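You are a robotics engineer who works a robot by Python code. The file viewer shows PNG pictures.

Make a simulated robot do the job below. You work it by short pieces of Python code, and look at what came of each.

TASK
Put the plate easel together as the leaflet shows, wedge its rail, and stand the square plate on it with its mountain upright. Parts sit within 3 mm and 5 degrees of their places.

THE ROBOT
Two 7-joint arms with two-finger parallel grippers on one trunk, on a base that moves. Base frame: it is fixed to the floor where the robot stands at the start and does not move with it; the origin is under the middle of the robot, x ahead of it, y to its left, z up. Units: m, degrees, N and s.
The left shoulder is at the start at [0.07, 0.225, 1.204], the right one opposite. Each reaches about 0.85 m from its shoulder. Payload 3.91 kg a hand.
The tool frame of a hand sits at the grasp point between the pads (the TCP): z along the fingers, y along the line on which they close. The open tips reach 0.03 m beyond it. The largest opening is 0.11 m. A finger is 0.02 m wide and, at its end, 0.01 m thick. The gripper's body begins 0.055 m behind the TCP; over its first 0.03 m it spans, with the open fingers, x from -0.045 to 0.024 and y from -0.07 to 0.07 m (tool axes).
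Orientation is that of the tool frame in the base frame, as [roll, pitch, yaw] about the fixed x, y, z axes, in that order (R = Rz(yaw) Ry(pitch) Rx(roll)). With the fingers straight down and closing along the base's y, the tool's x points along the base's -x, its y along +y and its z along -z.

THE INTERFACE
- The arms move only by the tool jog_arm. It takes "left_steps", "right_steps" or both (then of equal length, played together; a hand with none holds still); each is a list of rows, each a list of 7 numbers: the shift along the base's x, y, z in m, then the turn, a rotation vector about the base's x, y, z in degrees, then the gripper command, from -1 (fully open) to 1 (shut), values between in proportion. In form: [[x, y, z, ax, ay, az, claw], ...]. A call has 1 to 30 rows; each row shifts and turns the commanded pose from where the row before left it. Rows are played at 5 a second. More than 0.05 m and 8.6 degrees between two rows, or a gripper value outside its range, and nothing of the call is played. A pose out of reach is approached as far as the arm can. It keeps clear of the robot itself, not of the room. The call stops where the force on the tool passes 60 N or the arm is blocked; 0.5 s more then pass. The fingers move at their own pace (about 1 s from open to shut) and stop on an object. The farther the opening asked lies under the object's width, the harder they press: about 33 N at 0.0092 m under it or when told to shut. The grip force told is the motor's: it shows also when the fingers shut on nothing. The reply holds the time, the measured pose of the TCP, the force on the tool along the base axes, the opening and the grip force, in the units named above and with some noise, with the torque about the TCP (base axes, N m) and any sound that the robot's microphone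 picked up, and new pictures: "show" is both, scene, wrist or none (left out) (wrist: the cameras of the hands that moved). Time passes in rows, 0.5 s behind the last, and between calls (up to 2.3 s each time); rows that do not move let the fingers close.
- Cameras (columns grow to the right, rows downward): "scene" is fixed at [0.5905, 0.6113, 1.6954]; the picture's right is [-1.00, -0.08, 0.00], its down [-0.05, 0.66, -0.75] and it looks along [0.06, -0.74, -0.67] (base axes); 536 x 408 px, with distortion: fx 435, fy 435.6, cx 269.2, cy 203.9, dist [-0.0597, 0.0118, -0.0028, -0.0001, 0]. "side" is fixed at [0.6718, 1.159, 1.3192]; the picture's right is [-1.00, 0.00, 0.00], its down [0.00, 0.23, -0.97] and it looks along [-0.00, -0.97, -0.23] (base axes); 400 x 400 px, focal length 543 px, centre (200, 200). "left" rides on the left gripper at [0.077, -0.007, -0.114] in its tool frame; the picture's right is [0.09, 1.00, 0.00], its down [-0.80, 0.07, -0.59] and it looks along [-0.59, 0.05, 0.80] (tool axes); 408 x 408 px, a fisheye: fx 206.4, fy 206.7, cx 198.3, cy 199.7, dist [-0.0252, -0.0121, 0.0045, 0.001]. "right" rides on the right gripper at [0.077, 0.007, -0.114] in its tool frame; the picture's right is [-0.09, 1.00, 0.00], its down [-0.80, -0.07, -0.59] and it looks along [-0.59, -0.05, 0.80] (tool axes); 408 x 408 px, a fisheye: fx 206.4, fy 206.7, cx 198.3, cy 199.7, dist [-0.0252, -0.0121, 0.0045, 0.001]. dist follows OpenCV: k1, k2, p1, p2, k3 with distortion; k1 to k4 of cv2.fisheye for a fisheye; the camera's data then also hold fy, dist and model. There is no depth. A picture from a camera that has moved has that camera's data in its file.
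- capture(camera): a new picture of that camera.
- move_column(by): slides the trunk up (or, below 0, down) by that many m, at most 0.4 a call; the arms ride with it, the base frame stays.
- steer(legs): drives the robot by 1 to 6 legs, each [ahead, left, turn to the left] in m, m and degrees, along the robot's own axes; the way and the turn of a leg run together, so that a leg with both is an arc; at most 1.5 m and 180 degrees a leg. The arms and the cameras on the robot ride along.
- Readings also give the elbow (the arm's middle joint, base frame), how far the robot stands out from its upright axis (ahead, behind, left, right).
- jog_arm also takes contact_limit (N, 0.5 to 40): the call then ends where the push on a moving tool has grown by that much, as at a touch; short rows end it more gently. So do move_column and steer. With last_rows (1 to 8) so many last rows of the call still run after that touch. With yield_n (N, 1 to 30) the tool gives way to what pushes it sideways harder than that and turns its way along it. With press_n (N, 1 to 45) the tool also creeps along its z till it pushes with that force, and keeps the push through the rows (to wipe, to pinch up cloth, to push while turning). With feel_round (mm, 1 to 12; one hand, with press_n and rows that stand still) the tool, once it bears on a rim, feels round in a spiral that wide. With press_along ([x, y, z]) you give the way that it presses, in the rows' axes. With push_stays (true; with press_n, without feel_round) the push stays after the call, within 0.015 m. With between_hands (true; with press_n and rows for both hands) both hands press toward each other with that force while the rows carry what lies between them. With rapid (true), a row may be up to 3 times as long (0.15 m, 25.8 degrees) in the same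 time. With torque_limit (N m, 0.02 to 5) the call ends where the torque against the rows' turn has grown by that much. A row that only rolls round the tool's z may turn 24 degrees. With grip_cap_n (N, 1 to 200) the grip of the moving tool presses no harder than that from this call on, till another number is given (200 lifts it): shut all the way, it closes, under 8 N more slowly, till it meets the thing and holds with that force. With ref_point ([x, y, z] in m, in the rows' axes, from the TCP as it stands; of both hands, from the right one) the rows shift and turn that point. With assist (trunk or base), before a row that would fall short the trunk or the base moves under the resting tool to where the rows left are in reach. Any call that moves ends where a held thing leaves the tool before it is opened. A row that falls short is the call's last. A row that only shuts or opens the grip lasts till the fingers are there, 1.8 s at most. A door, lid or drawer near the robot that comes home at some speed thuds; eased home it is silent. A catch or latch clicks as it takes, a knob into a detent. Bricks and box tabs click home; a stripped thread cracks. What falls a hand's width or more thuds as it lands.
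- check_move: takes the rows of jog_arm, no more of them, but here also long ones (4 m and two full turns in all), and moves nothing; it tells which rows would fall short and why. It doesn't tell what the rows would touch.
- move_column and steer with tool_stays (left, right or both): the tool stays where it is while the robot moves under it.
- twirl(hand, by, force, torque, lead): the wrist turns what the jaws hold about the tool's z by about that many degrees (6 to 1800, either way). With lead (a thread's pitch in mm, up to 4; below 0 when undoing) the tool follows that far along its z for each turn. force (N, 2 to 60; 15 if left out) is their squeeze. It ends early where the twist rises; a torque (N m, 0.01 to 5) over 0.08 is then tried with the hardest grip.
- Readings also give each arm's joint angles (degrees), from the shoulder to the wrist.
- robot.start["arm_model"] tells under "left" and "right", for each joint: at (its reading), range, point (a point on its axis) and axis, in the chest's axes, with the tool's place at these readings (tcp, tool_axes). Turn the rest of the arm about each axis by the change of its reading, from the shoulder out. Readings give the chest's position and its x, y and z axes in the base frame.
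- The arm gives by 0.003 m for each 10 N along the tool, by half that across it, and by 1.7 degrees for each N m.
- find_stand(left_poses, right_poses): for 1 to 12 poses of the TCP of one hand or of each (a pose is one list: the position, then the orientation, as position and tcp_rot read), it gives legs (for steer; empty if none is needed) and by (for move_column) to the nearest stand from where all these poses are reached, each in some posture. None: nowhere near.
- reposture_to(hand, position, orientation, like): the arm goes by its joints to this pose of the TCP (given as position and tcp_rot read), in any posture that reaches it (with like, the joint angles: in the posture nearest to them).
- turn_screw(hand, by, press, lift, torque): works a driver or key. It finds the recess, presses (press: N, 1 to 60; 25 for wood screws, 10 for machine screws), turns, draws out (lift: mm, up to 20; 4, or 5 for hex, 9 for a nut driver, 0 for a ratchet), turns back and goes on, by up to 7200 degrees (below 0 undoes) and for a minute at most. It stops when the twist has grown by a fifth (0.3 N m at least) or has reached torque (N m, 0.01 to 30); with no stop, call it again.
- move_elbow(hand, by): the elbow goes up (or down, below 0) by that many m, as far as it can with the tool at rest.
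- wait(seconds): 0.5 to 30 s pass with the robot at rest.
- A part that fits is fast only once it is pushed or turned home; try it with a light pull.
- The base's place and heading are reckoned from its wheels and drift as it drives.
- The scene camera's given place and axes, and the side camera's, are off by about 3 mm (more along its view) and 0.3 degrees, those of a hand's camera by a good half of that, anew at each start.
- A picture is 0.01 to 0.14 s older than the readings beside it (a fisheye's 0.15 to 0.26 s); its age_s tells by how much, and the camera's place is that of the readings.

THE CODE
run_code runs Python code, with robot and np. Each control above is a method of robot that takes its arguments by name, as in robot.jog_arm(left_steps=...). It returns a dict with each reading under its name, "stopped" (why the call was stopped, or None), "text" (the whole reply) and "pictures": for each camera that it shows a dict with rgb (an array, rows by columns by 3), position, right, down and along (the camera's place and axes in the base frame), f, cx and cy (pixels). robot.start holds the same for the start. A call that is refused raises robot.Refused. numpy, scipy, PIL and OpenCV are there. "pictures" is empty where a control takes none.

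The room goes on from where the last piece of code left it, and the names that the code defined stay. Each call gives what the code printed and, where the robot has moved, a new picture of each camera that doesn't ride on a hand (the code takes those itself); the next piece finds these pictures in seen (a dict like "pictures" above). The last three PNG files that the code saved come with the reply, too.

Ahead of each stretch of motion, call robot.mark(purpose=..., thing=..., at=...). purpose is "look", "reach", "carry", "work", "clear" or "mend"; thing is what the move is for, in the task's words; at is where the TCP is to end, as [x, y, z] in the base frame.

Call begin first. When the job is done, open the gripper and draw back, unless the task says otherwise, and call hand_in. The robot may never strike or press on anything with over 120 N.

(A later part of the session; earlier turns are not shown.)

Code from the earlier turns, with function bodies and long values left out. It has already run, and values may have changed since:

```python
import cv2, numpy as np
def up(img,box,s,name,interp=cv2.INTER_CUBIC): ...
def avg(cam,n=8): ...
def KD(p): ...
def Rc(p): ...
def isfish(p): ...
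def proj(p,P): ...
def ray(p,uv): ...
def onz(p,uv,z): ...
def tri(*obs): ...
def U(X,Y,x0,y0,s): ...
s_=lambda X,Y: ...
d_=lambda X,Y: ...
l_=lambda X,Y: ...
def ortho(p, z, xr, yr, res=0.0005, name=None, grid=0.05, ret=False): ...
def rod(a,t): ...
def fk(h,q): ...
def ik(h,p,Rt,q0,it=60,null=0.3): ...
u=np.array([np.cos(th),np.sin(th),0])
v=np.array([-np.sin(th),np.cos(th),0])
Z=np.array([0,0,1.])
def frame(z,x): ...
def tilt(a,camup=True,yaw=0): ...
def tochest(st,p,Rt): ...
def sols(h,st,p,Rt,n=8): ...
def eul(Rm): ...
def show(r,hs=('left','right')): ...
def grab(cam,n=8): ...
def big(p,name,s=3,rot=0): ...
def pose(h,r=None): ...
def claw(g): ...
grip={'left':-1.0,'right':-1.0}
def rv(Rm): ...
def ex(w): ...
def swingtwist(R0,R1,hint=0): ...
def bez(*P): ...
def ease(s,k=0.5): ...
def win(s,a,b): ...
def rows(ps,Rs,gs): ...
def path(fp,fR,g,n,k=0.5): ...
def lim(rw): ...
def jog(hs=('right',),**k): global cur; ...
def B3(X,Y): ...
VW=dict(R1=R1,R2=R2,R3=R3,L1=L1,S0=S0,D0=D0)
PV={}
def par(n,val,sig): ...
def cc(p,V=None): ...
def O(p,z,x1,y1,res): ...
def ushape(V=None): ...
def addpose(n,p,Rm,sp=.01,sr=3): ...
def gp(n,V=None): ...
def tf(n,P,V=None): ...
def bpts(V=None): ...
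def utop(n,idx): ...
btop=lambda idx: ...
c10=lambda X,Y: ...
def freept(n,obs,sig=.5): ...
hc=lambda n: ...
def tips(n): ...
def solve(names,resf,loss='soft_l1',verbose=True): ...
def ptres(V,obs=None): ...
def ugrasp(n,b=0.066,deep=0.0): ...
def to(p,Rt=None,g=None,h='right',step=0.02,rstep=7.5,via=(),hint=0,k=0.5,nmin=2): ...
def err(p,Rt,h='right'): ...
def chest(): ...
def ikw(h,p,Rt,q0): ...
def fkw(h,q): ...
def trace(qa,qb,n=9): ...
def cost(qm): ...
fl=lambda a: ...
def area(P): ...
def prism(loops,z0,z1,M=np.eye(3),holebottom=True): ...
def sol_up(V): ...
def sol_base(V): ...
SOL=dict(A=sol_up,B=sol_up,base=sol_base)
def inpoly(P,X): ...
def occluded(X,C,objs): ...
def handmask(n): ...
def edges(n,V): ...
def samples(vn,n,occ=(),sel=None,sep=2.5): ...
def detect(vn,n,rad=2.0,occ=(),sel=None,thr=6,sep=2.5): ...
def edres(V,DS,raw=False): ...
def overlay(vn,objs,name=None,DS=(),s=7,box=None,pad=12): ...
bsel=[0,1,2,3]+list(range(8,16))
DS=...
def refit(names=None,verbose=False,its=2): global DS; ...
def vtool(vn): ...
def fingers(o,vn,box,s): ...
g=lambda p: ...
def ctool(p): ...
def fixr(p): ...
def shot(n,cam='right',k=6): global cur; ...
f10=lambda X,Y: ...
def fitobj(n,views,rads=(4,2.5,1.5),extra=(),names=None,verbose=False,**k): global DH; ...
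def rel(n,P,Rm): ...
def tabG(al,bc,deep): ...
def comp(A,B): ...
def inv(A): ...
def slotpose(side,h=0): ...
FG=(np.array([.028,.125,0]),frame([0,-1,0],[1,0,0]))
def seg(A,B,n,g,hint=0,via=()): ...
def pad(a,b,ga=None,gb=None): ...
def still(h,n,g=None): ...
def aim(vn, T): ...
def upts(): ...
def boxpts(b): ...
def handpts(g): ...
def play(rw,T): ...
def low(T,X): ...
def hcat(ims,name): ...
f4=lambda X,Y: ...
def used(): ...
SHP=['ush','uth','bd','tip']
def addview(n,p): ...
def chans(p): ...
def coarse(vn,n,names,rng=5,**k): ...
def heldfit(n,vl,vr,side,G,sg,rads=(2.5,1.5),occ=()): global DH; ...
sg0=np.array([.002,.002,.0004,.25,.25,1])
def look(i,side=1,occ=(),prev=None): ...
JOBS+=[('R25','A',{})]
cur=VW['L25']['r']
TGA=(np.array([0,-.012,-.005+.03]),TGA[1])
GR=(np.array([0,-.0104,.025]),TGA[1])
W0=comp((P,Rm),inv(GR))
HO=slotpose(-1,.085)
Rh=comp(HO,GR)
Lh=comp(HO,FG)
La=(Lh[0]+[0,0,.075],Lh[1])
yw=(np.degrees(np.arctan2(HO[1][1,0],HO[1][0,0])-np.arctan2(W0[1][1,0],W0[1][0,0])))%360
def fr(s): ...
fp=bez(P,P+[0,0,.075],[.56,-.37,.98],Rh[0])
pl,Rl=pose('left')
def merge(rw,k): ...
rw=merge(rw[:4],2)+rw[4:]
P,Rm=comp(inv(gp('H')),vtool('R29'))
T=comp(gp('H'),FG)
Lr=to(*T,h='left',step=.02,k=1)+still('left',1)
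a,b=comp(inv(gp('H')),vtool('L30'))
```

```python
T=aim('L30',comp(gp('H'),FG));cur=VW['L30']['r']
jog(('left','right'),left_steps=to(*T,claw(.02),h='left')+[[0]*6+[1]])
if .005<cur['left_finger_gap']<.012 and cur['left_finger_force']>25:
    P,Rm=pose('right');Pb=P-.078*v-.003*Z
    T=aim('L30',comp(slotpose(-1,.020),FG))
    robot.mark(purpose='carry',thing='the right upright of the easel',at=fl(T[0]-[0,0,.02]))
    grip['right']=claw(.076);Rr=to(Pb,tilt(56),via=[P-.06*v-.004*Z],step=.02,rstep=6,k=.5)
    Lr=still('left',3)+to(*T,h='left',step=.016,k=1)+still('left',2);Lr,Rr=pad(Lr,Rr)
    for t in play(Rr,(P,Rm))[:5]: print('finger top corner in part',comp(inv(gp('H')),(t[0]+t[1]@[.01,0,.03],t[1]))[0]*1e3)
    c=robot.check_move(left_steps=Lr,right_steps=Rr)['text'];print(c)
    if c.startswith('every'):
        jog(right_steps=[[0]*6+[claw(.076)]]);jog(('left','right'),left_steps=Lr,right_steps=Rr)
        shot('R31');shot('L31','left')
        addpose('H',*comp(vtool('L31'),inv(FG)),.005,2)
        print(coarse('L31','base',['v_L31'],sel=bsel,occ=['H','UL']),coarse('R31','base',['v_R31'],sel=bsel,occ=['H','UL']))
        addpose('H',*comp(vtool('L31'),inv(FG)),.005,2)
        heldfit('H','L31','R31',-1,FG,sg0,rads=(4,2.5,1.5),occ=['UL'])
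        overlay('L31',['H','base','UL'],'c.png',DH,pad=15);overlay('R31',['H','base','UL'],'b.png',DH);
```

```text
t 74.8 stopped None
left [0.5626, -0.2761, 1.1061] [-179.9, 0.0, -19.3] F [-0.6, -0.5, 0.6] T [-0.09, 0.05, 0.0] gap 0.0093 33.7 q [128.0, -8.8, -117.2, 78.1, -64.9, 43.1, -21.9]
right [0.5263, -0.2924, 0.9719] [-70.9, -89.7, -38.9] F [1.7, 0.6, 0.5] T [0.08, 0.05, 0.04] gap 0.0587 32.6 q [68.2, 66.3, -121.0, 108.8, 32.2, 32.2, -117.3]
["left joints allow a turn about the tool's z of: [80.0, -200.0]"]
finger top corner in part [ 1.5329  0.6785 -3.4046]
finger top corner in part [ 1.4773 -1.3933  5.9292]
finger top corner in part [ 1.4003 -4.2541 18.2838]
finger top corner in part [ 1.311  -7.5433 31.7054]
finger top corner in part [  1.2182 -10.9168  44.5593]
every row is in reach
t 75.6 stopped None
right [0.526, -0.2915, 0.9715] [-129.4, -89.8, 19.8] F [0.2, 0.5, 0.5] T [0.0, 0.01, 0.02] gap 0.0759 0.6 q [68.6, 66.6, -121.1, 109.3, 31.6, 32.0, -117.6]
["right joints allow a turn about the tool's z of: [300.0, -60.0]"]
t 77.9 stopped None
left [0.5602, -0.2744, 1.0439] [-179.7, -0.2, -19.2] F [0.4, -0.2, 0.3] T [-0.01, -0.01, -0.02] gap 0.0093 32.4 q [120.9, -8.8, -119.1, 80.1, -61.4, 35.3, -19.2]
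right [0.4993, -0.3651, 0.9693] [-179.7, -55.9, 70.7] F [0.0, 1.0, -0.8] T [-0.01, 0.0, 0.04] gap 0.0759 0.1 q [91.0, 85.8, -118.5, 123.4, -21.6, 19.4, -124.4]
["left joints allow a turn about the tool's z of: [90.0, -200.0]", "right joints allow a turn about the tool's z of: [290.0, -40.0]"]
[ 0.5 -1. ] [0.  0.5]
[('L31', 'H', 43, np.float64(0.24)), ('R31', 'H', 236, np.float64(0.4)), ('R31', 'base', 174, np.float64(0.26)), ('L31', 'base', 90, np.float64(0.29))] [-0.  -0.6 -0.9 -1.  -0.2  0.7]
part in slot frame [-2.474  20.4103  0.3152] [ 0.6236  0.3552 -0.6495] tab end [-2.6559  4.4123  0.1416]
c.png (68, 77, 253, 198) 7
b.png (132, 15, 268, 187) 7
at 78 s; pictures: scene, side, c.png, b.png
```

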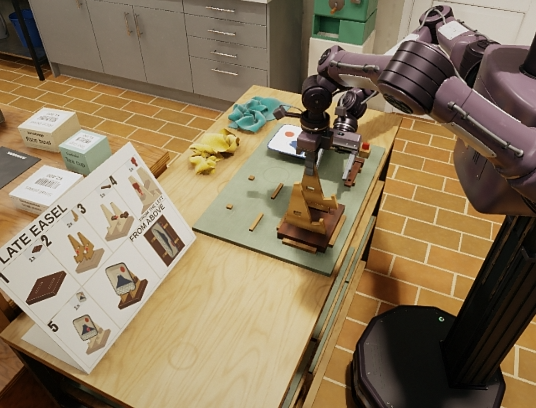

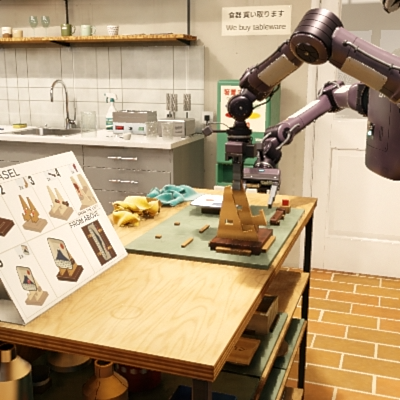

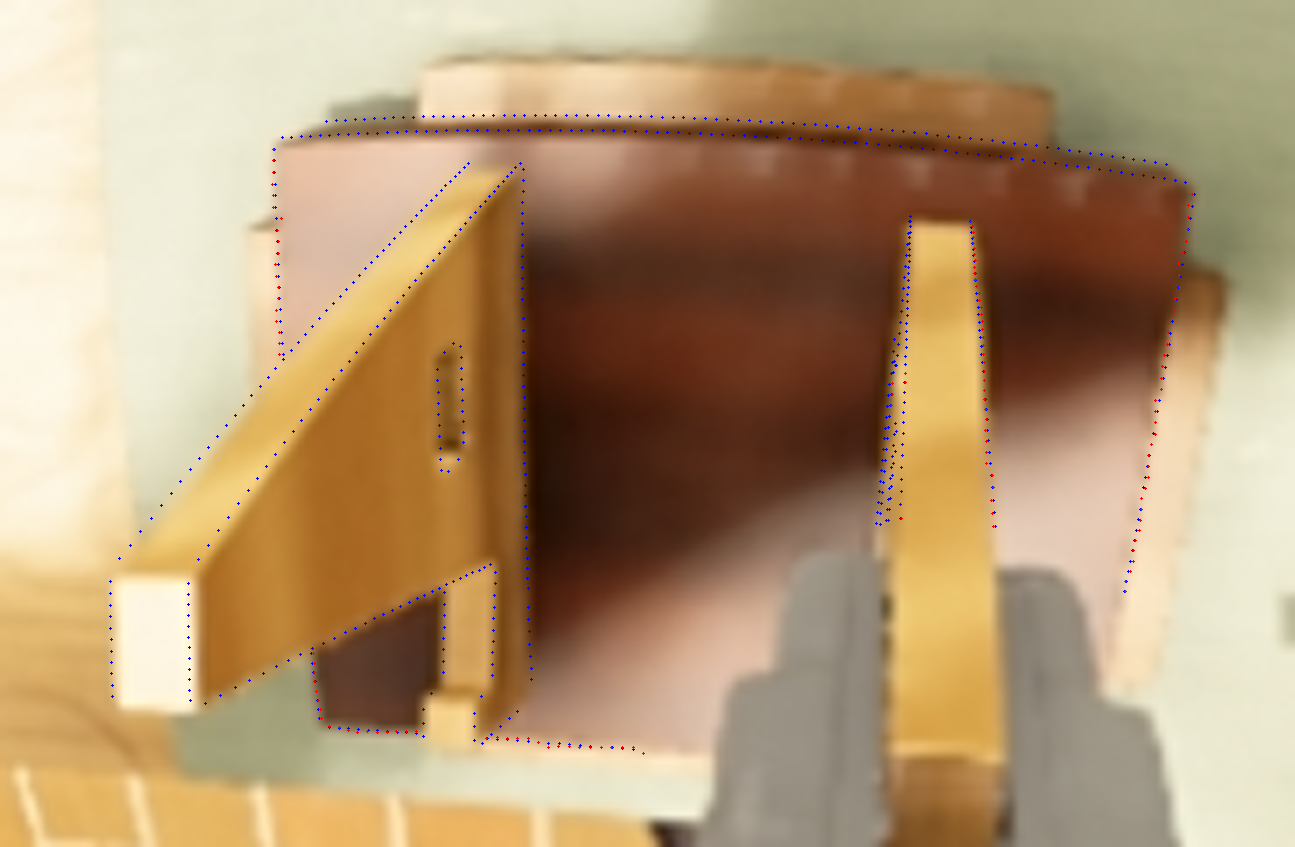

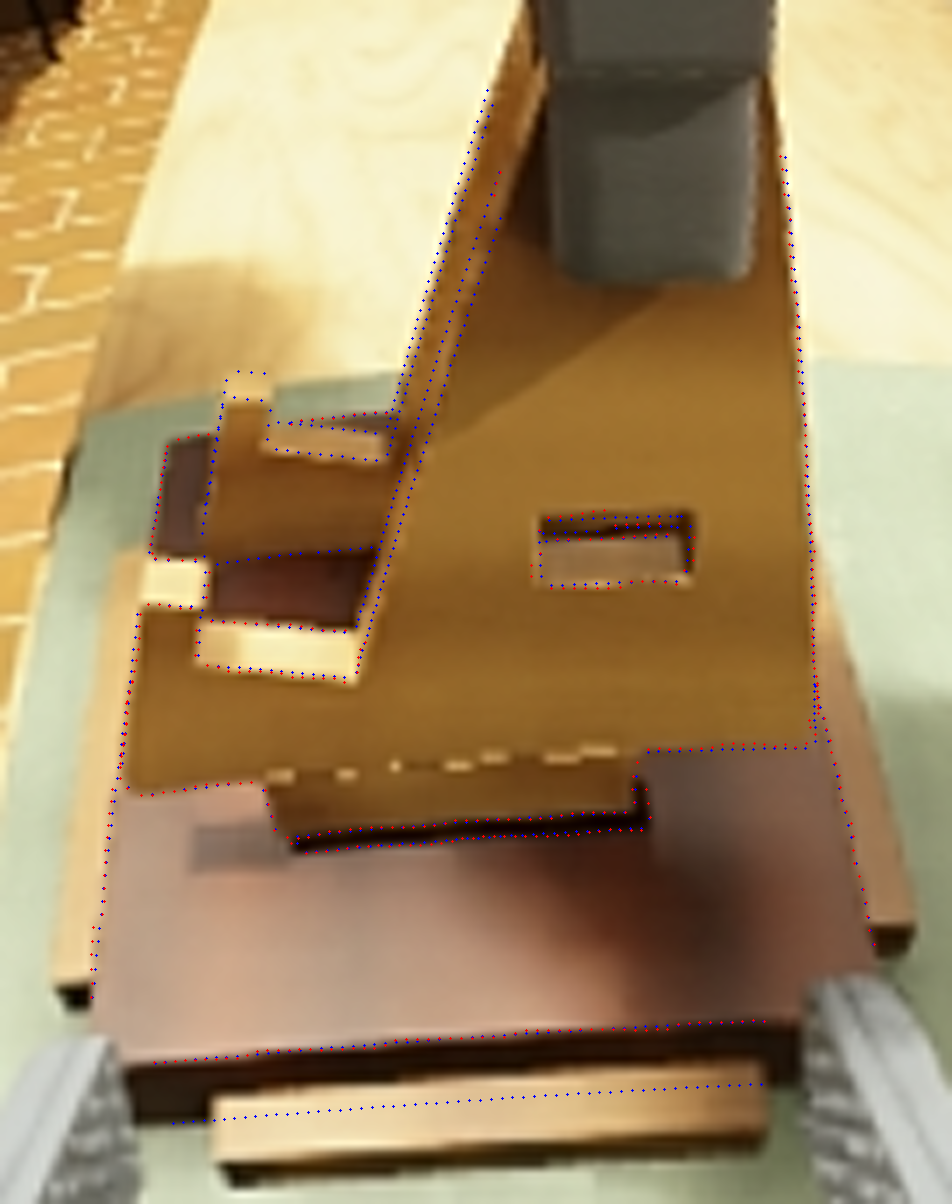

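```python
GL=comp(inv(gp('H')),vtool('L31'));cur=VW['L31']['r']
def look(i,side=1,occ=(),prev=None):
    a,b='R%d'%i,'L%d'%i;shot(a);shot(b,'left')
    if prev: PV['v_'+a]=PV['v_'+prev[0]].copy();PV['v_'+b]=PV['v_'+prev[1]].copy()
    addpose('H',*comp(vtool(b),inv(GL)),.005,2);heldfit('H',b,a,side,GL,np.array([.001,.001,.0003,.2,.2,.5]),rads=(3.5,2.5,1.5),occ=occ)
    overlay(b,['H','base',*occ],'c.png',DH,pad=15,s=5);overlay(a,['H','base',*occ],'b.png',DH,s=6)
    a,b=comp(inv(slotpose(side)),gp('H'));return a+b@[0,-.016,0]
T=aim('L31',comp(slotpose(-1,.0185),GL))
jog(('left',),left_steps=to(*T,h='left')+still('left',1))
e=look(32,-1,['UL'],('R31','L31'))
if max(abs(e[0]),abs(e[2]))<.0013:
    d=-e[0]*u+e[2]*v
    jog(('left',),left_steps=[fl(d+[0,0,-.0005])+[0,0,0,1]]+[[0,0,-.002,0,0,0,1]]*3+[[0,0,-.003,0,0,0,1]]*6,contact_limit=4)
    e=look(33,-1,['UL'],('R32','L32'))
```

```text
t 78.8 stopped None
left [0.562, -0.2733, 1.0413] [179.5, -0.8, -19.6] F [0.0, -0.4, 0.6] T [0.02, 0.05, 0.01] gap 0.0093 32.9 q [120.7, -7.6, -118.8, 81.2, -60.5, 34.0, -19.1]
["left joints allow a turn about the tool's z of: [90.0, -200.0]"]
[('L32', 'H', 42, np.float64(0.29)), ('R32', 'H', 232, np.float64(0.36)), ('R32', 'base', 176, np.float64(0.37)), ('L32', 'base', 88, np.float64(0.35))] [-0.5  0.5 -0.4 -0.3 -0.6 -0.3]
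part in slot frame [ 0.5786 18.644   0.0021] [-0.0215  0.0393  0.2547] tab end [0.6498 2.6441 0.008 ]
c.png (69, 80, 252, 201) 5
b.png (132, 11, 268, 187) 6
t 81.2 stopped stopped in row 10 (left hand): the force on the tool changed by as much as was asked; the commanded pose now lies on the row's line, as far along as the tool got
left [0.5615, -0.2745, 1.0243] [179.4, -0.8, -19.6] F [-0.1, -2.1, 0.0] T [-0.03, -0.01, 0.02] gap 0.0093 33.1 q [118.6, -7.7, -119.5, 81.4, -59.5, 31.9, -18.7]
["left joints allow a turn about the tool's z of: [100.0, -200.0]", "stopped in row 10 (left hand): the force on the tool changed by as much as was asked; the commanded pose now lies on the row's line, as far along as the tool got"]
[('L33', 'H', 42, np.float64(0.25)), ('R33', 'H', 145, np.float64(0.38)), ('R33', 'base', 184, np.float64(0.37)), ('L33', 'base', 90, np.float64(0.27))] [ 0.   0.1 -0.2 -0.2 -0.3 -0. ]
part in slot frame [-0.5888  0.6094 -0.0777] [-0.1479  0.0323  0.2046] tab end [ -0.5316 -15.3905  -0.0364]
c.png (57, 81, 255, 208) 5
b.png (132, 13, 267, 187) 6
at 81 s; pictures: scene, side, c.png, b.png
```

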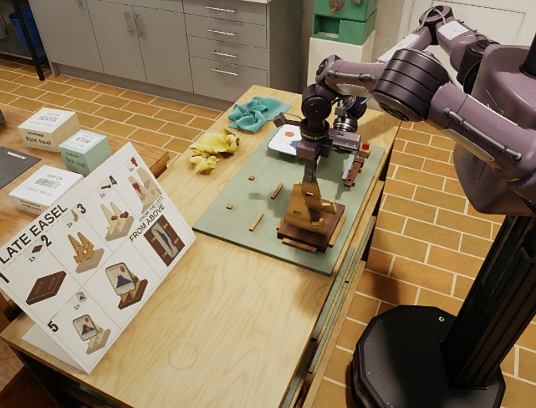

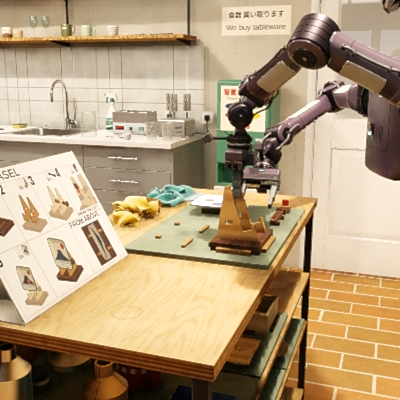

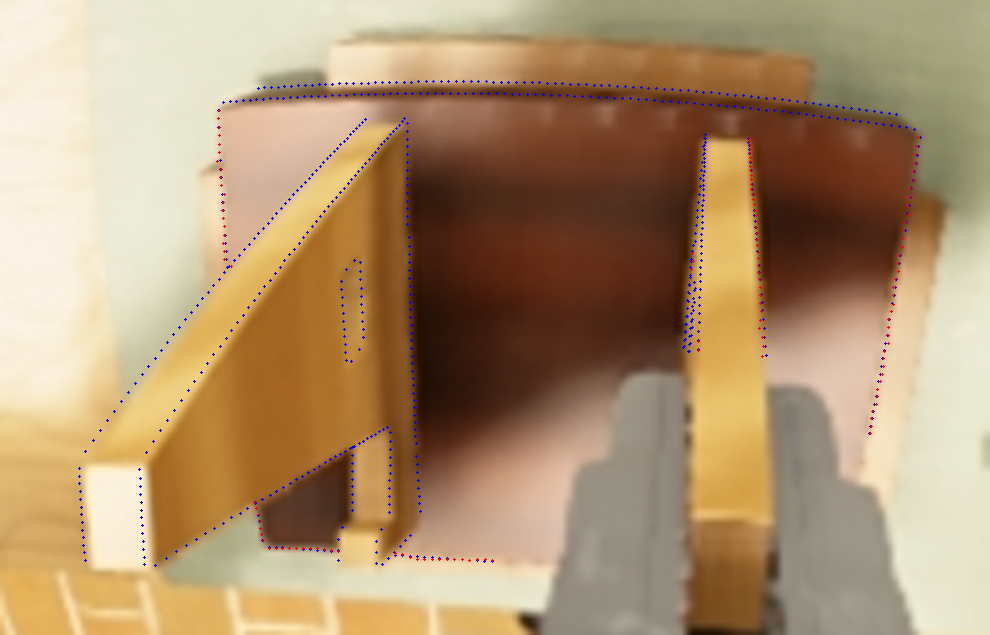

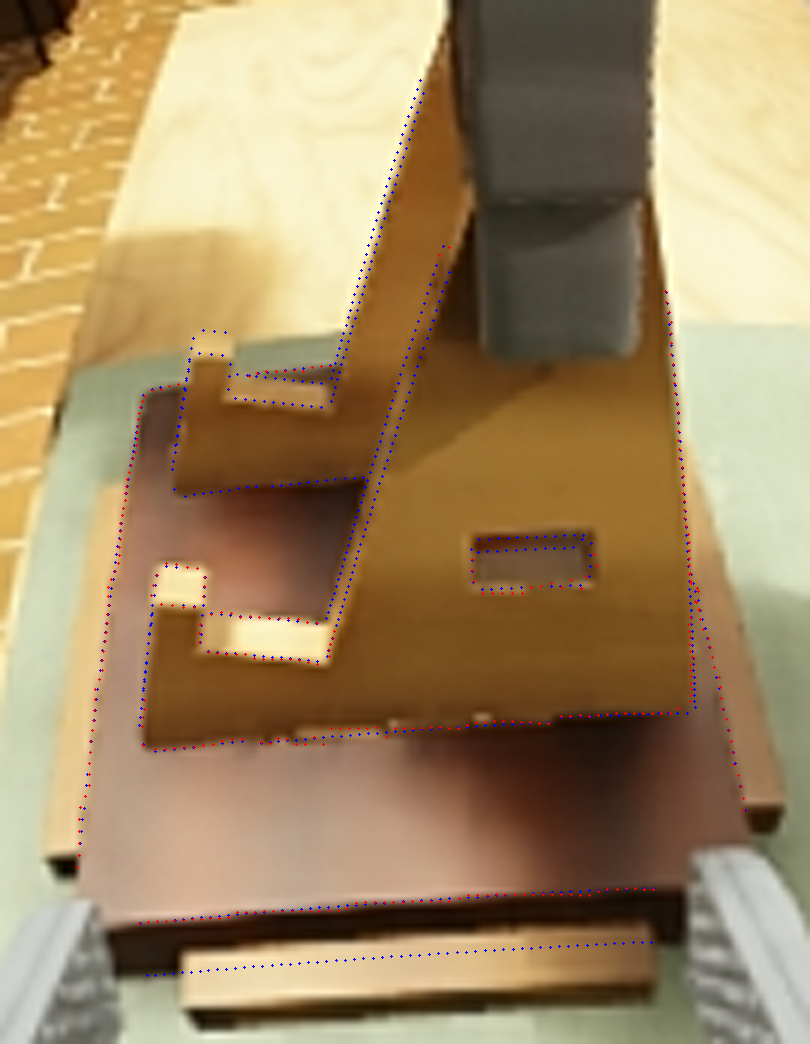

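```python
robot.mark(purpose='work',thing='the right upright of the easel',at=fl(pose('left')[0]))
jog(('left',),left_steps=still('left',5),press_n=16)
e=look(34,-1,['UL'],('R33','L33'));addpose('UR',*gp('H'),.001,1);SOL['UR']=sol_up
u,v=gp('base')[1][:,0].copy(),gp('base')[1][:,1].copy();u[2]=v[2]=0
rect=lambda x0,x1,y0,y1:np.array([[x1,y1],[x0,y1],[x0,y0],[x1,y0]])
par('rd',[.113,.0095,.0055,.089,.100,.004,.018,.015,.010],[.005,.002,.002,.005,.005,.002,.004,.004,.004]);SHP.append('rd')
def sol_rail(V):
    L_,w,h,x0,x1,hw,lh,wh,hh=V['rd'];return [prism([rect(0,L_,-w,w),rect(x0,x1,-hw,hw)],-h,h,holebottom=False),prism([rect(-lh,0,-wh,wh)],-hh,hh)]
addpose('rail',PV['p_rh']-.0945*v-[0,0,.0055],np.c_[v,-u,Z],.005,[.1,.1,3]);SOL['rail']=sol_rail
hcat([overlay(n,['rail'],None,s=8) for n in('R2','R25')],'a.png');hcat([overlay(n,['rail'],None,s=8) for n in('R1','L1')],'b.png')
hcat([up(VW['R2']['rgb'],(312,80,362,135),12,'c.png'),up(VW['R1']['rgb'],(200,82,245,127),12,'c.png'),up(VW['L1']['rgb'],(28,90,73,135),12,'c.png')],'c.png')
```

```text
t 82.5 stopped None
left [0.5627, -0.2745, 1.0236] [179.6, -0.7, -19.4] F [0.7, -0.7, 15.4] T [0.11, 0.26, -0.04] gap 0.0093 33.5 q [118.3, -8.3, -119.9, 80.3, -59.6, 32.4, -19.2]
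["left joints allow a turn about the tool's z of: [90.0, -200.0]"]
[('L34', 'H', 41, np.float64(0.28)), ('R34', 'H', 154, np.float64(0.4)), ('R34', 'base', 185, np.float64(0.38)), ('L34', 'base', 89, np.float64(0.28))] [ 0.4  0.2 -0.  -0.3  0.1  0.5]
part in slot frame [-0.4762 -0.0065 -0.1068] [ 0.0261  0.0574 -0.3164] tab end [ -0.5645 -16.0062  -0.114 ]
c.png (56, 82, 255, 210) 5
b.png (132, 10, 268, 187) 6
at 83 s; pictures: scene, side, a.png, b.png, c.png
```

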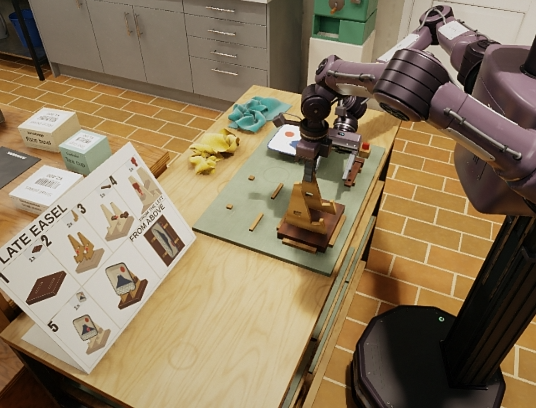

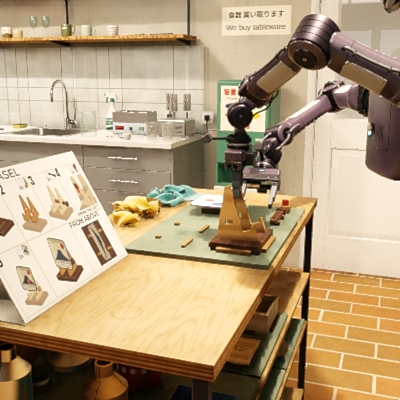

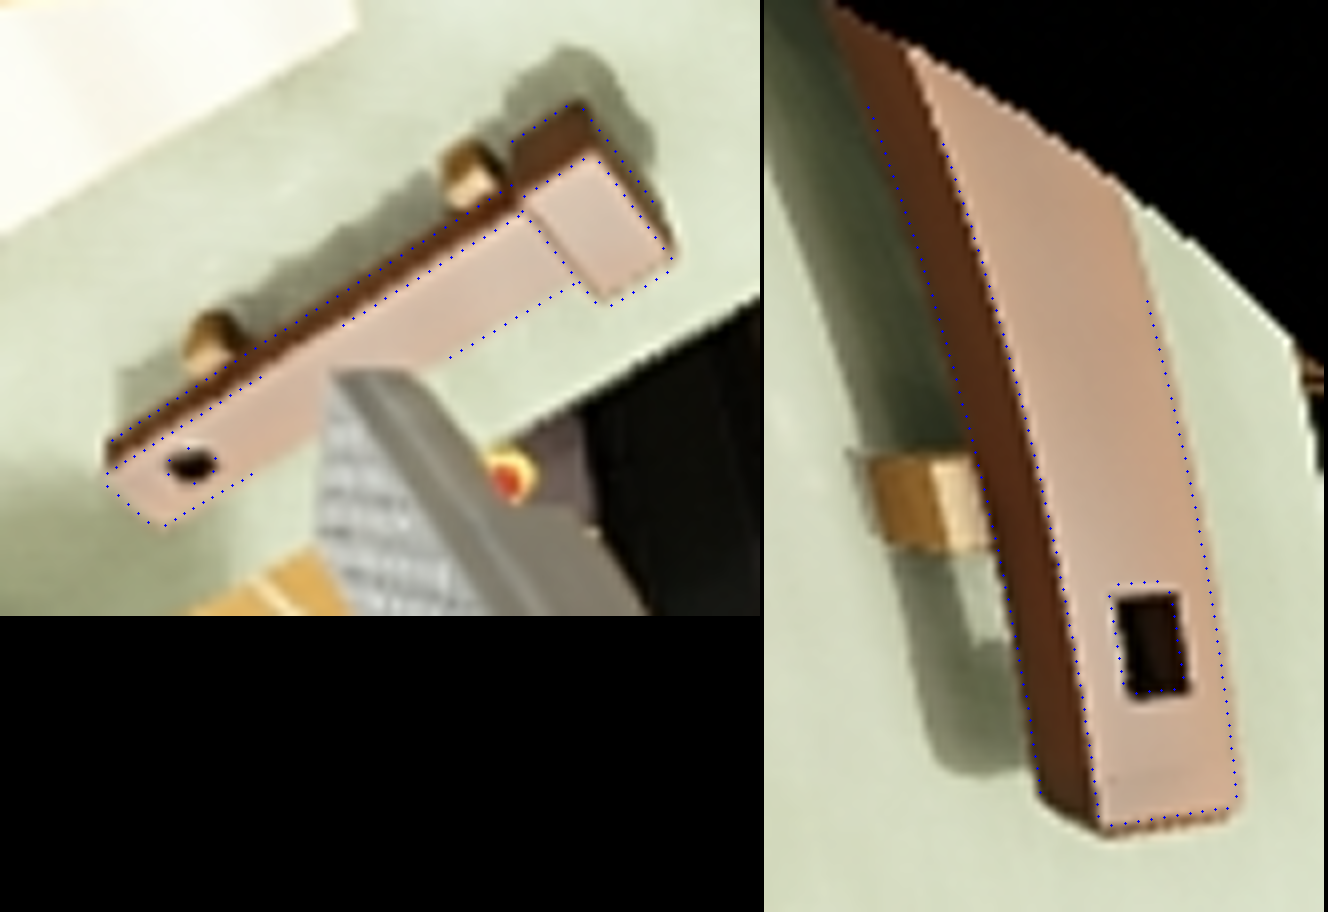

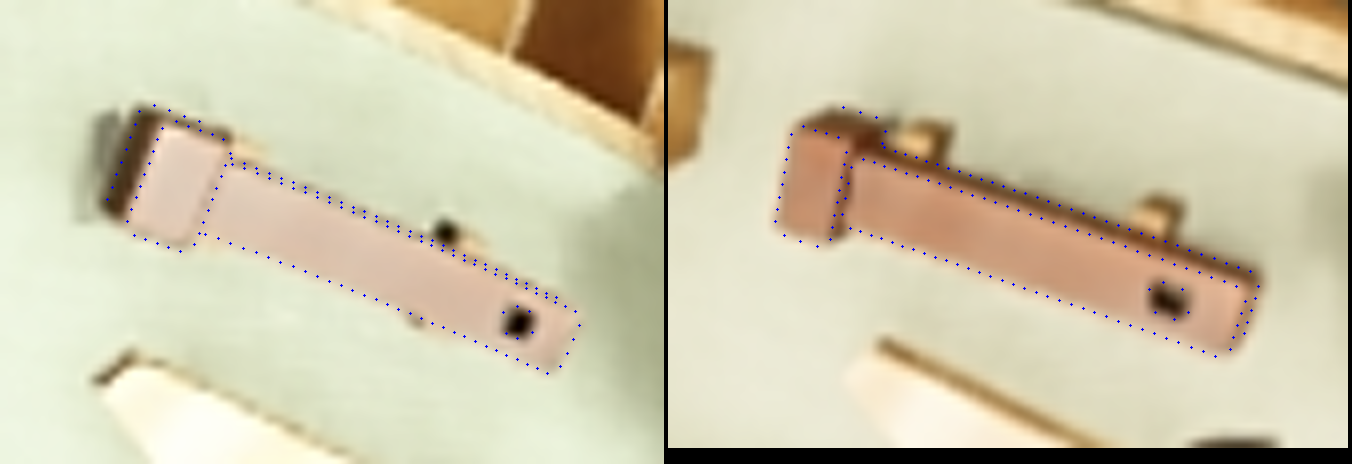

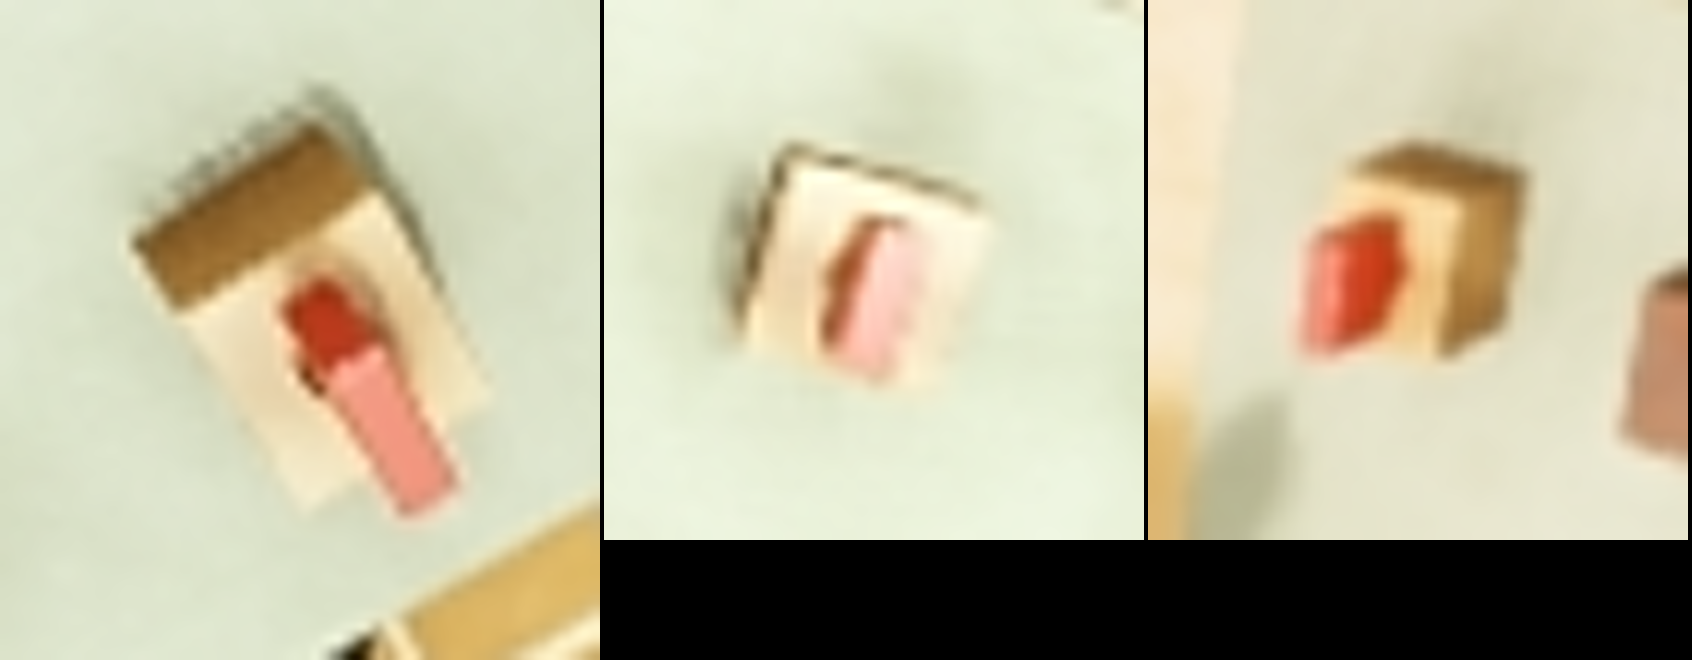

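```python
par('wd',[.012,.004,.018,.0035,.004,.022],[.002,.001,.004,.001,.001,.005]);SHP.append('wd')
def sol_wedge(V):
    a,b,h,sa,sb,sh=V['wd'];Mx=np.c_[[1,0,0],[0,0,1],[0,-1,0]].astype(float);return [prism([rect(-a,a,-h,0)],-b,b,Mx),prism([rect(-a,a,-b,b)],-h,0)]
pw,e=tri((cc('R2'),U(392,432,312,80,12)),(cc('R1'),U(880-604,300,200,82,12)),(cc('L1'),U(1322-1148,293,28,90,12)));print(pw,e)
addpose('wedge',pw,np.c_[u,v,Z],.003,[1,1,4]);SOL['wedge']=sol_wedge
JOBS+=[(n,'rail',{}) for n in('R1','R2','R25','R26','L1','L2')]+[('R26','A',{})]+[(n,'wedge',dict(sep=-1,rad=1.5)) for n in('R1','R2','L1')]
refit(used(),False,2)
for n in('c_right','c_left','base','A','rail','rd','wedge','wd','ush'): print(n,PV[n])
print('block top',onz(cc('R2'),[U(182,315,312,80,12)],.896),tri((cc('R2'),U(182,315,312,80,12)),(cc('L1'),U(1438-1148,362,28,90,12))),tri((cc('R2'),U(496,395,312,80,12)),(cc('R1'),U(792-604,160,200,82,12))))
hcat([overlay(n,['wedge'],None,DS,s=12) for n in('R2','R1','L1')],'b.png');hcat([overlay(n,['rail'],None,DS,s=8) for n in('R2','R26')],'a.png')
def railG(al=30):
    s,c=np.sin(np.radians(al)),np.cos(np.radians(al));G=frame([s,0,-c],[c,0,s]);return np.array([-.002,0,-.007])-G@[.01,0,.03],G
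def railpose(d=0):
    a,b=[tf(n,[*PV['ush'][17:19],0])[0] for n in('UR','UL')];x=(b-a)/np.linalg.norm(b-a);G=frame(x,Z)
    Rm=np.c_[x,np.cross(G[:,0],x),G[:,0]];return a-x*(.005+d),Rm
RG=railG();Rp=comp(gp('rail'),RG);Rhv=(Rp[0]+[0,0,.035]+.004*v,Rp[1]);Ri0=comp(railpose(.12),RG);Ri1=comp(railpose(0),RG)
print(Rp[0],low(Rp,handpts(.05)),Ri0[0],Ri1[0])
def wedgeG(al=20):
    s,c=np.sin(np.radians(al)),np.cos(np.radians(al));G=frame([0,-s,-c],[0,c,-s]);return np.array([0,-.003,-.011])-G@[-.01,0,.03],G
WG=wedgeG();Wp=comp(gp('wedge'),WG);Wi=comp((railpose()[0]+.0945*v+[0,0,.026],np.c_[u,v,Z]),WG)
cur=VW['L34']['r'];P=pose('right');PL=pose('left');Lw=(PL[0]+[0,0,.09]+.115*v,Wi[1]);Rpark=(np.array([.53,-.72,1.03]),tilt(55))
Rr=seg(P,Rhv,3,0)+seg(Rhv,Rp,1,0)+seg(Rp,Ri0,3,1)+seg(Ri0,Ri1,3,1)+seg(Ri1,Rpark,4,0)+seg(Rpark,Rpark,10,0)
Lr=seg(PL,Lw,4,0,via=[PL[0]+[0,0,.12]])+seg(Lw,Lw,10,0)+seg(Lw,Wp,5,0,via=[[.42,-.35,1.15]])+seg(Wp,Wi,5,0,via=[[.45,-.3,1.15]])
print(robot.check_move(left_steps=Lr,right_steps=Rr)['text']);print(Wp[0],ikw('left',*Wp,[110,-10,-110,60,-50,20,70])[:2],ikw('left',*Wi,[110,-10,-110,60,-50,20,70])[:2])
```

```text
[ 0.3833 -0.5603  0.9169] [array([-0. ,  0.1]), array([-0.1, -0.1]), array([0. , 0.1])]
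c_right [ 0.0002  0.0008  0.0007  0.2041 -0.1514  0.0977]
c_left [-0.0016  0.0026  0.0016  0.0666 -0.0855  0.2102]
base [ 0.5494 -0.2274  0.8989 -0.0056 -0.0026 -0.3654]
A [ 0.5717 -0.4014  0.8805  0.0014 -0.0036  0.3269]
rail [ 0.412  -0.4806  0.8964  0.0068  0.0047  0.2742]
rd [0.1133 0.01   0.006  0.0893 0.0997 0.0041 0.0189 0.0144 0.0101]
wedge [ 0.3834 -0.5608  0.918   0.0432 -0.0695 -0.3872]
wd [0.0112 0.004  0.018  0.0035 0.004  0.022 ]
ush [ 0.0593  0.0302  0.0162 -0.0518  0.0066 -0.0396  0.0432 -0.0314  0.0407 -0.0345  0.0291 -0.012   0.022   0.0267  0.1406  0.0401  0.1361  0.0259
  0.0448  0.0103  0.0063]
block top [[ 0.4022 -0.5511  0.896 ]] (array([ 0.4034, -0.551 ,  0.8972]), [array([-0.4, -0.1]), array([-0.2, -0.2])]) (array([ 0.3635, -0.5703,  0.899 ]), [array([-0.2,  0.2]), array([-0.3, -0. ])])
[ 0.4035 -0.5048  0.9104] [ 0.4386 -0.5104  0.8794] [ 0.5082 -0.4153  0.9565] [ 0.5494 -0.3026  0.9573]
left hand would fall short: row 18, 19, 20 (row 18: the arm would meet the robot's body; short by 0.014 m and 0.0 degrees; another posture of the arm reaches the last pose; with assist the robot looks for a place from which the rows are in reach)
right hand would fall short: row 14, 15, 16, 17, 18, 19, 20, 21, 22, 23, 24 (row 14: joint 3, 7 at its end (1 is at the shoulder); short by 0.021 m and 1.0 degrees; another posture of the arm reaches the last pose; with assist the robot looks for a place from which the rows are in reach)
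[ 0.3891 -0.5451  0.9318] (array([ 75.0215, -21.    , -90.2975,  49.8654, -70.4109,  -6.2726,  63.0874]), np.float64(0.1851757277629018)) (array([  99.1067,   21.1483, -107.0909,   83.756 ,  -62.4711,   24.1756,   47.0522]), np.float64(3.681361393216025e-16))
at 83 s; pictures: scene, side, b.png, a.png
```

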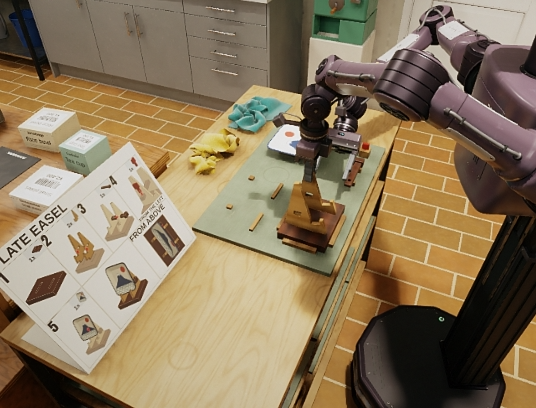

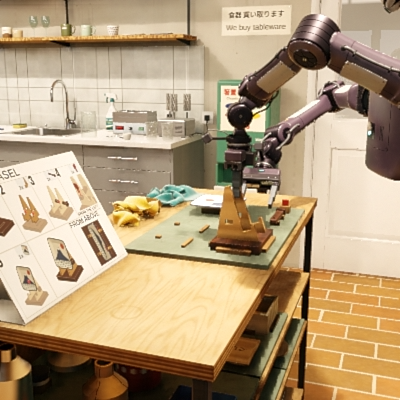

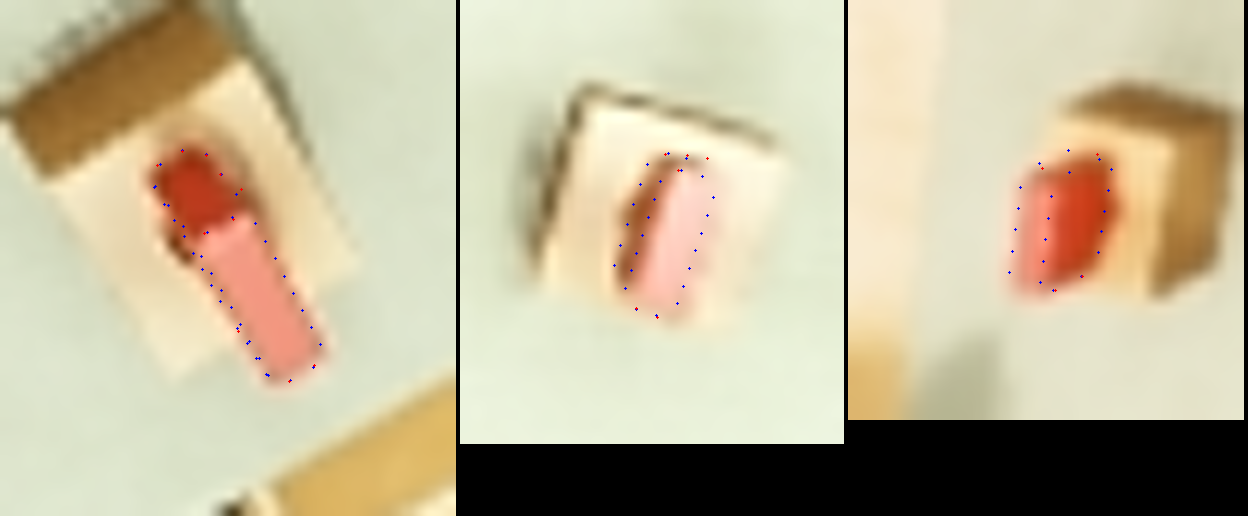

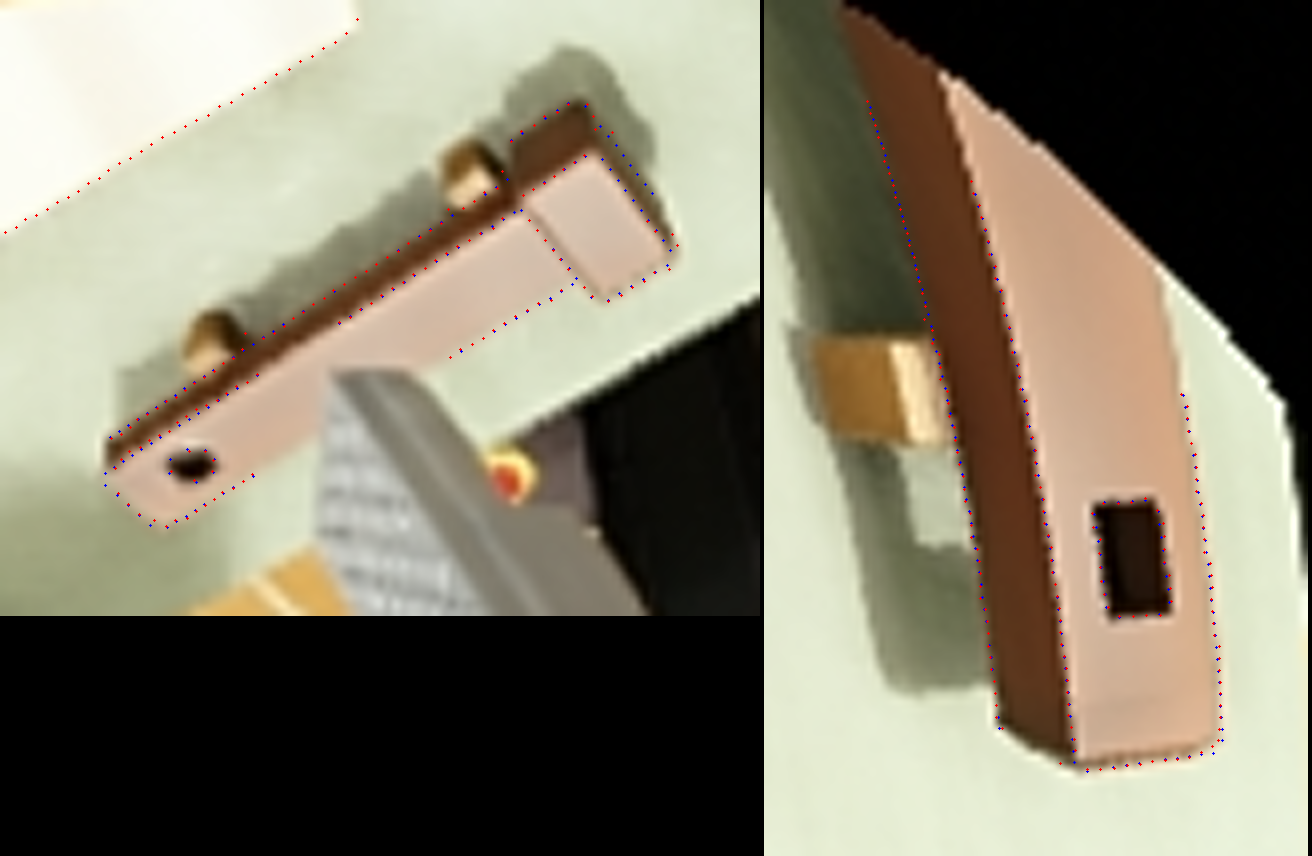

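```python
def wedgeG(al=4,deep=.010):
    s,c=np.sin(np.radians(al)),np.cos(np.radians(al));G=frame([0,-s,-c],[0,c,-s]);return np.array([0,-.003,-deep])-G@[-.01,0,.03],G
for al in(0,4,8):
  WG=wedgeG(al);Wp=comp(gp('wedge'),WG);Wi=comp((railpose()[0]+.0945*v+[0,0,.026],np.c_[u,v,Z]),WG)
  for Lw in[(PL[0]+[0,0,.09]+.26*v,PL[1])]:
    Rr=seg(P,Rhv,3,0)+seg(Rhv,Rp,1,0)+seg(Rp,Ri0,3,1)+seg(Ri0,Ri1,3,1)+seg(Ri1,Wp,8,0,via=[[.43,-.52,1.0]])+seg(Wp,Wi,12,0,via=[[.38,-.55,1.1],[.6,-.17,1.15]])
    Lr=seg(PL,Lw,4,0,via=[PL[0]+[0,0,.12]])+seg(Lw,Lw,26,0)
    print(al,robot.check_move(left_steps=Lr,right_steps=Rr)['text'])
```

```text
0 right hand would fall short: row 26, 27, 28, 29, 30 (row 26: joint 2, 5 at its end (1 is at the shoulder); short by 0.031 m and 0.0 degrees; the last pose is in reach with the trunk moved by -0.15 m; with assist the robot looks for a place from which the rows are in reach)
4 right hand would fall short: row 25, 26, 27, 28, 29, 30 (row 25: joint 2, 5 at its end (1 is at the shoulder); short by 0.006 m and 0.0 degrees; the last pose is in reach with the trunk moved by 0.1 m; with assist the robot looks for a place from which the rows are in reach)
8 right hand would fall short: row 19, 20 (row 19: joint 3, 5 at its end (1 is at the shoulder); short by 0.04 m and 0.0 degrees; the last pose is in reach with the trunk moved by 0.1 m; with assist the robot looks for a place from which the rows are in reach)
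at 83 s; pictures: scene, side
```

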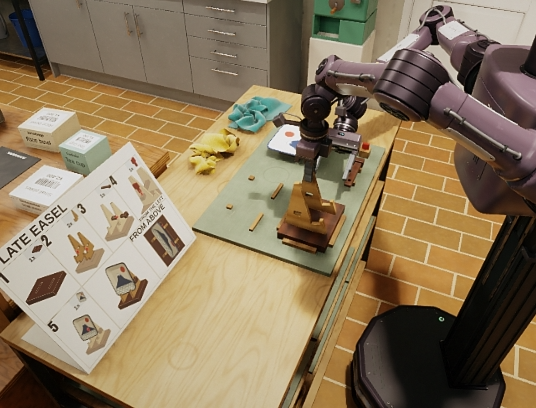

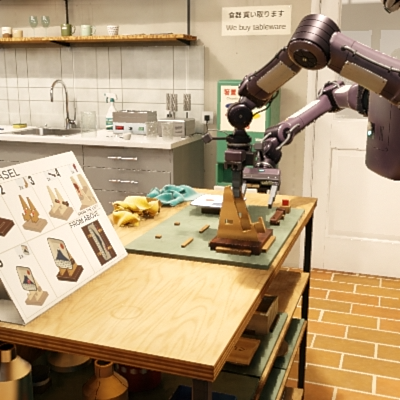

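```python
hL=tf('UL',[*PV['ush'][17:19],0])[0]
Lw=(hL+.135*v-.02*u+[0,0,.02],tilt(-55,True,6))
Lr=to(*Lw,claw(.11),h='left',via=[PL[0]+[0,0,.11],PL[0]+[0,0,.11]+.06*v,Lw[0]+[0,0,.14]+.0*v],step=.035,k=.4)
fpL=bez(PL[0],PL[0]+[0,0,.13],PL[0]+[0,0,.10]+.08*v,Lw[0]+[0,0,.14],Lw[0]);frL=swingtwist(PL[1],Lw[1],0)
Lr=still('left',3,claw(.035))+path(fpL,lambda s:frL(ease(np.clip((s-.15)/.85,0,1),.2)),lambda s:claw(.035+.06*win(s,.4,.9)),20,.3);print(lim(Lr))
for T in play(Lr,PL)[3::2]: 
    w=low(T,handpts(.06));print('v',round(T[0]@v,3),'z',T[0][2].round(3),'low',round(w@v,3),w[2].round(3))
Rr=to(*Rhv,claw(.046),step=.012,via=[[.45,-.44,.975]],k=1,nmin=18);Lr,Rr=pad(Lr,Rr)
c=robot.check_move(left_steps=Lr,right_steps=Rr)['text'];print(c,'spires at v',gp('UR')[0]@v,gp('UL')[0]@v)
```

```text
(23, np.float64(0.0209), np.float64(8.18))
v -0.069 z 1.024 low -0.029 0.993
v -0.066 z 1.059 low -0.026 1.028
v -0.056 z 1.088 low -0.017 1.057
v -0.036 z 1.107 low 0.001 1.071
v -0.007 z 1.114 low 0.024 1.074
v 0.028 z 1.11 low 0.051 1.067
v 0.065 z 1.096 low 0.077 1.052
v 0.099 z 1.073 low 0.1 1.031
v 0.126 z 1.041 low 0.116 1.005
v 0.141 z 1.004 low 0.124 0.973
v 0.146 z 0.964 low 0.275 0.935
every row is in reach spires at v -0.06895768061057708 0.01041731269474545
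at 83 s; pictures: scene, side
```

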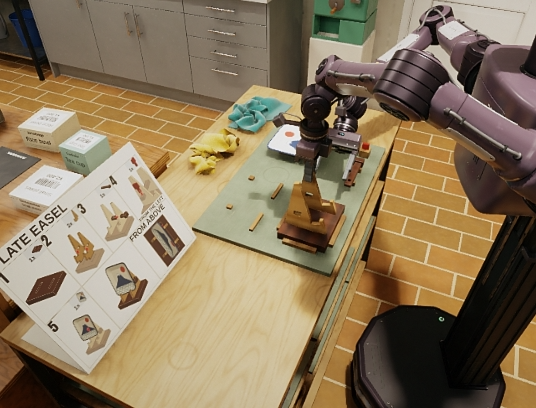

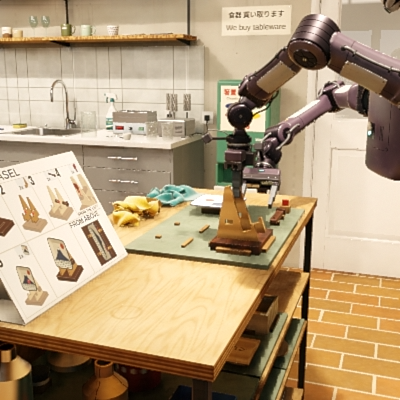

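```python
robot.mark(purpose='reach',thing='the rail',at=fl(Rp[0]))
jog(('left','right'),left_steps=Lr,right_steps=Rr)
shot('R35');shot('L35','left')
print(coarse('R35','rail',['v_R35']));JOBS+=[('R35','rail',{})];refit(used(),False,2)
for n in('rail','rd','v_R35'): print(n,PV[n])
overlay('R35',['rail','base','UR','UL','wedge'],'a.png',DS);overlay('L35',['base','UR','UL'],'b.png',box=(60,60,340,235));
```

```text
t 88.1 stopped None
left [0.6121, -0.0638, 0.9576] [-179.5, 54.9, 76.7] F [-0.4, 0.4, 0.0] T [0.0, 0.02, 0.04] gap 0.0939 0.1 q [83.0, 45.2, -101.5, 77.7, -48.7, 49.4, 30.1]
right [0.4056, -0.5005, 0.9453] [179.8, -29.9, 70.6] F [-0.5, -0.1, -0.4] T [0.02, 0.01, 0.01] gap 0.0457 0.2 q [91.8, 107.5, -107.9, 129.5, -58.1, 12.2, -139.4]
["left joints allow a turn about the tool's z of: [240.0, -160.0]", "right joints allow a turn about the tool's z of: [310.0, -30.0]"]
[ 0.  -0.5]
rail [ 0.4121 -0.4807  0.8963  0.0091  0.0069  0.3093]
rd [0.1133 0.01   0.006  0.0894 0.0997 0.0041 0.0187 0.0143 0.0101]
v_R35 [-0.0002  0.0009 -0.0013 -0.0225  0.0124 -0.0498]
a.png (156, 0, 284, 197) 6
b.png (60, 60, 340, 235) 5
at 88 s; pictures: scene, side, a.png, b.png
```

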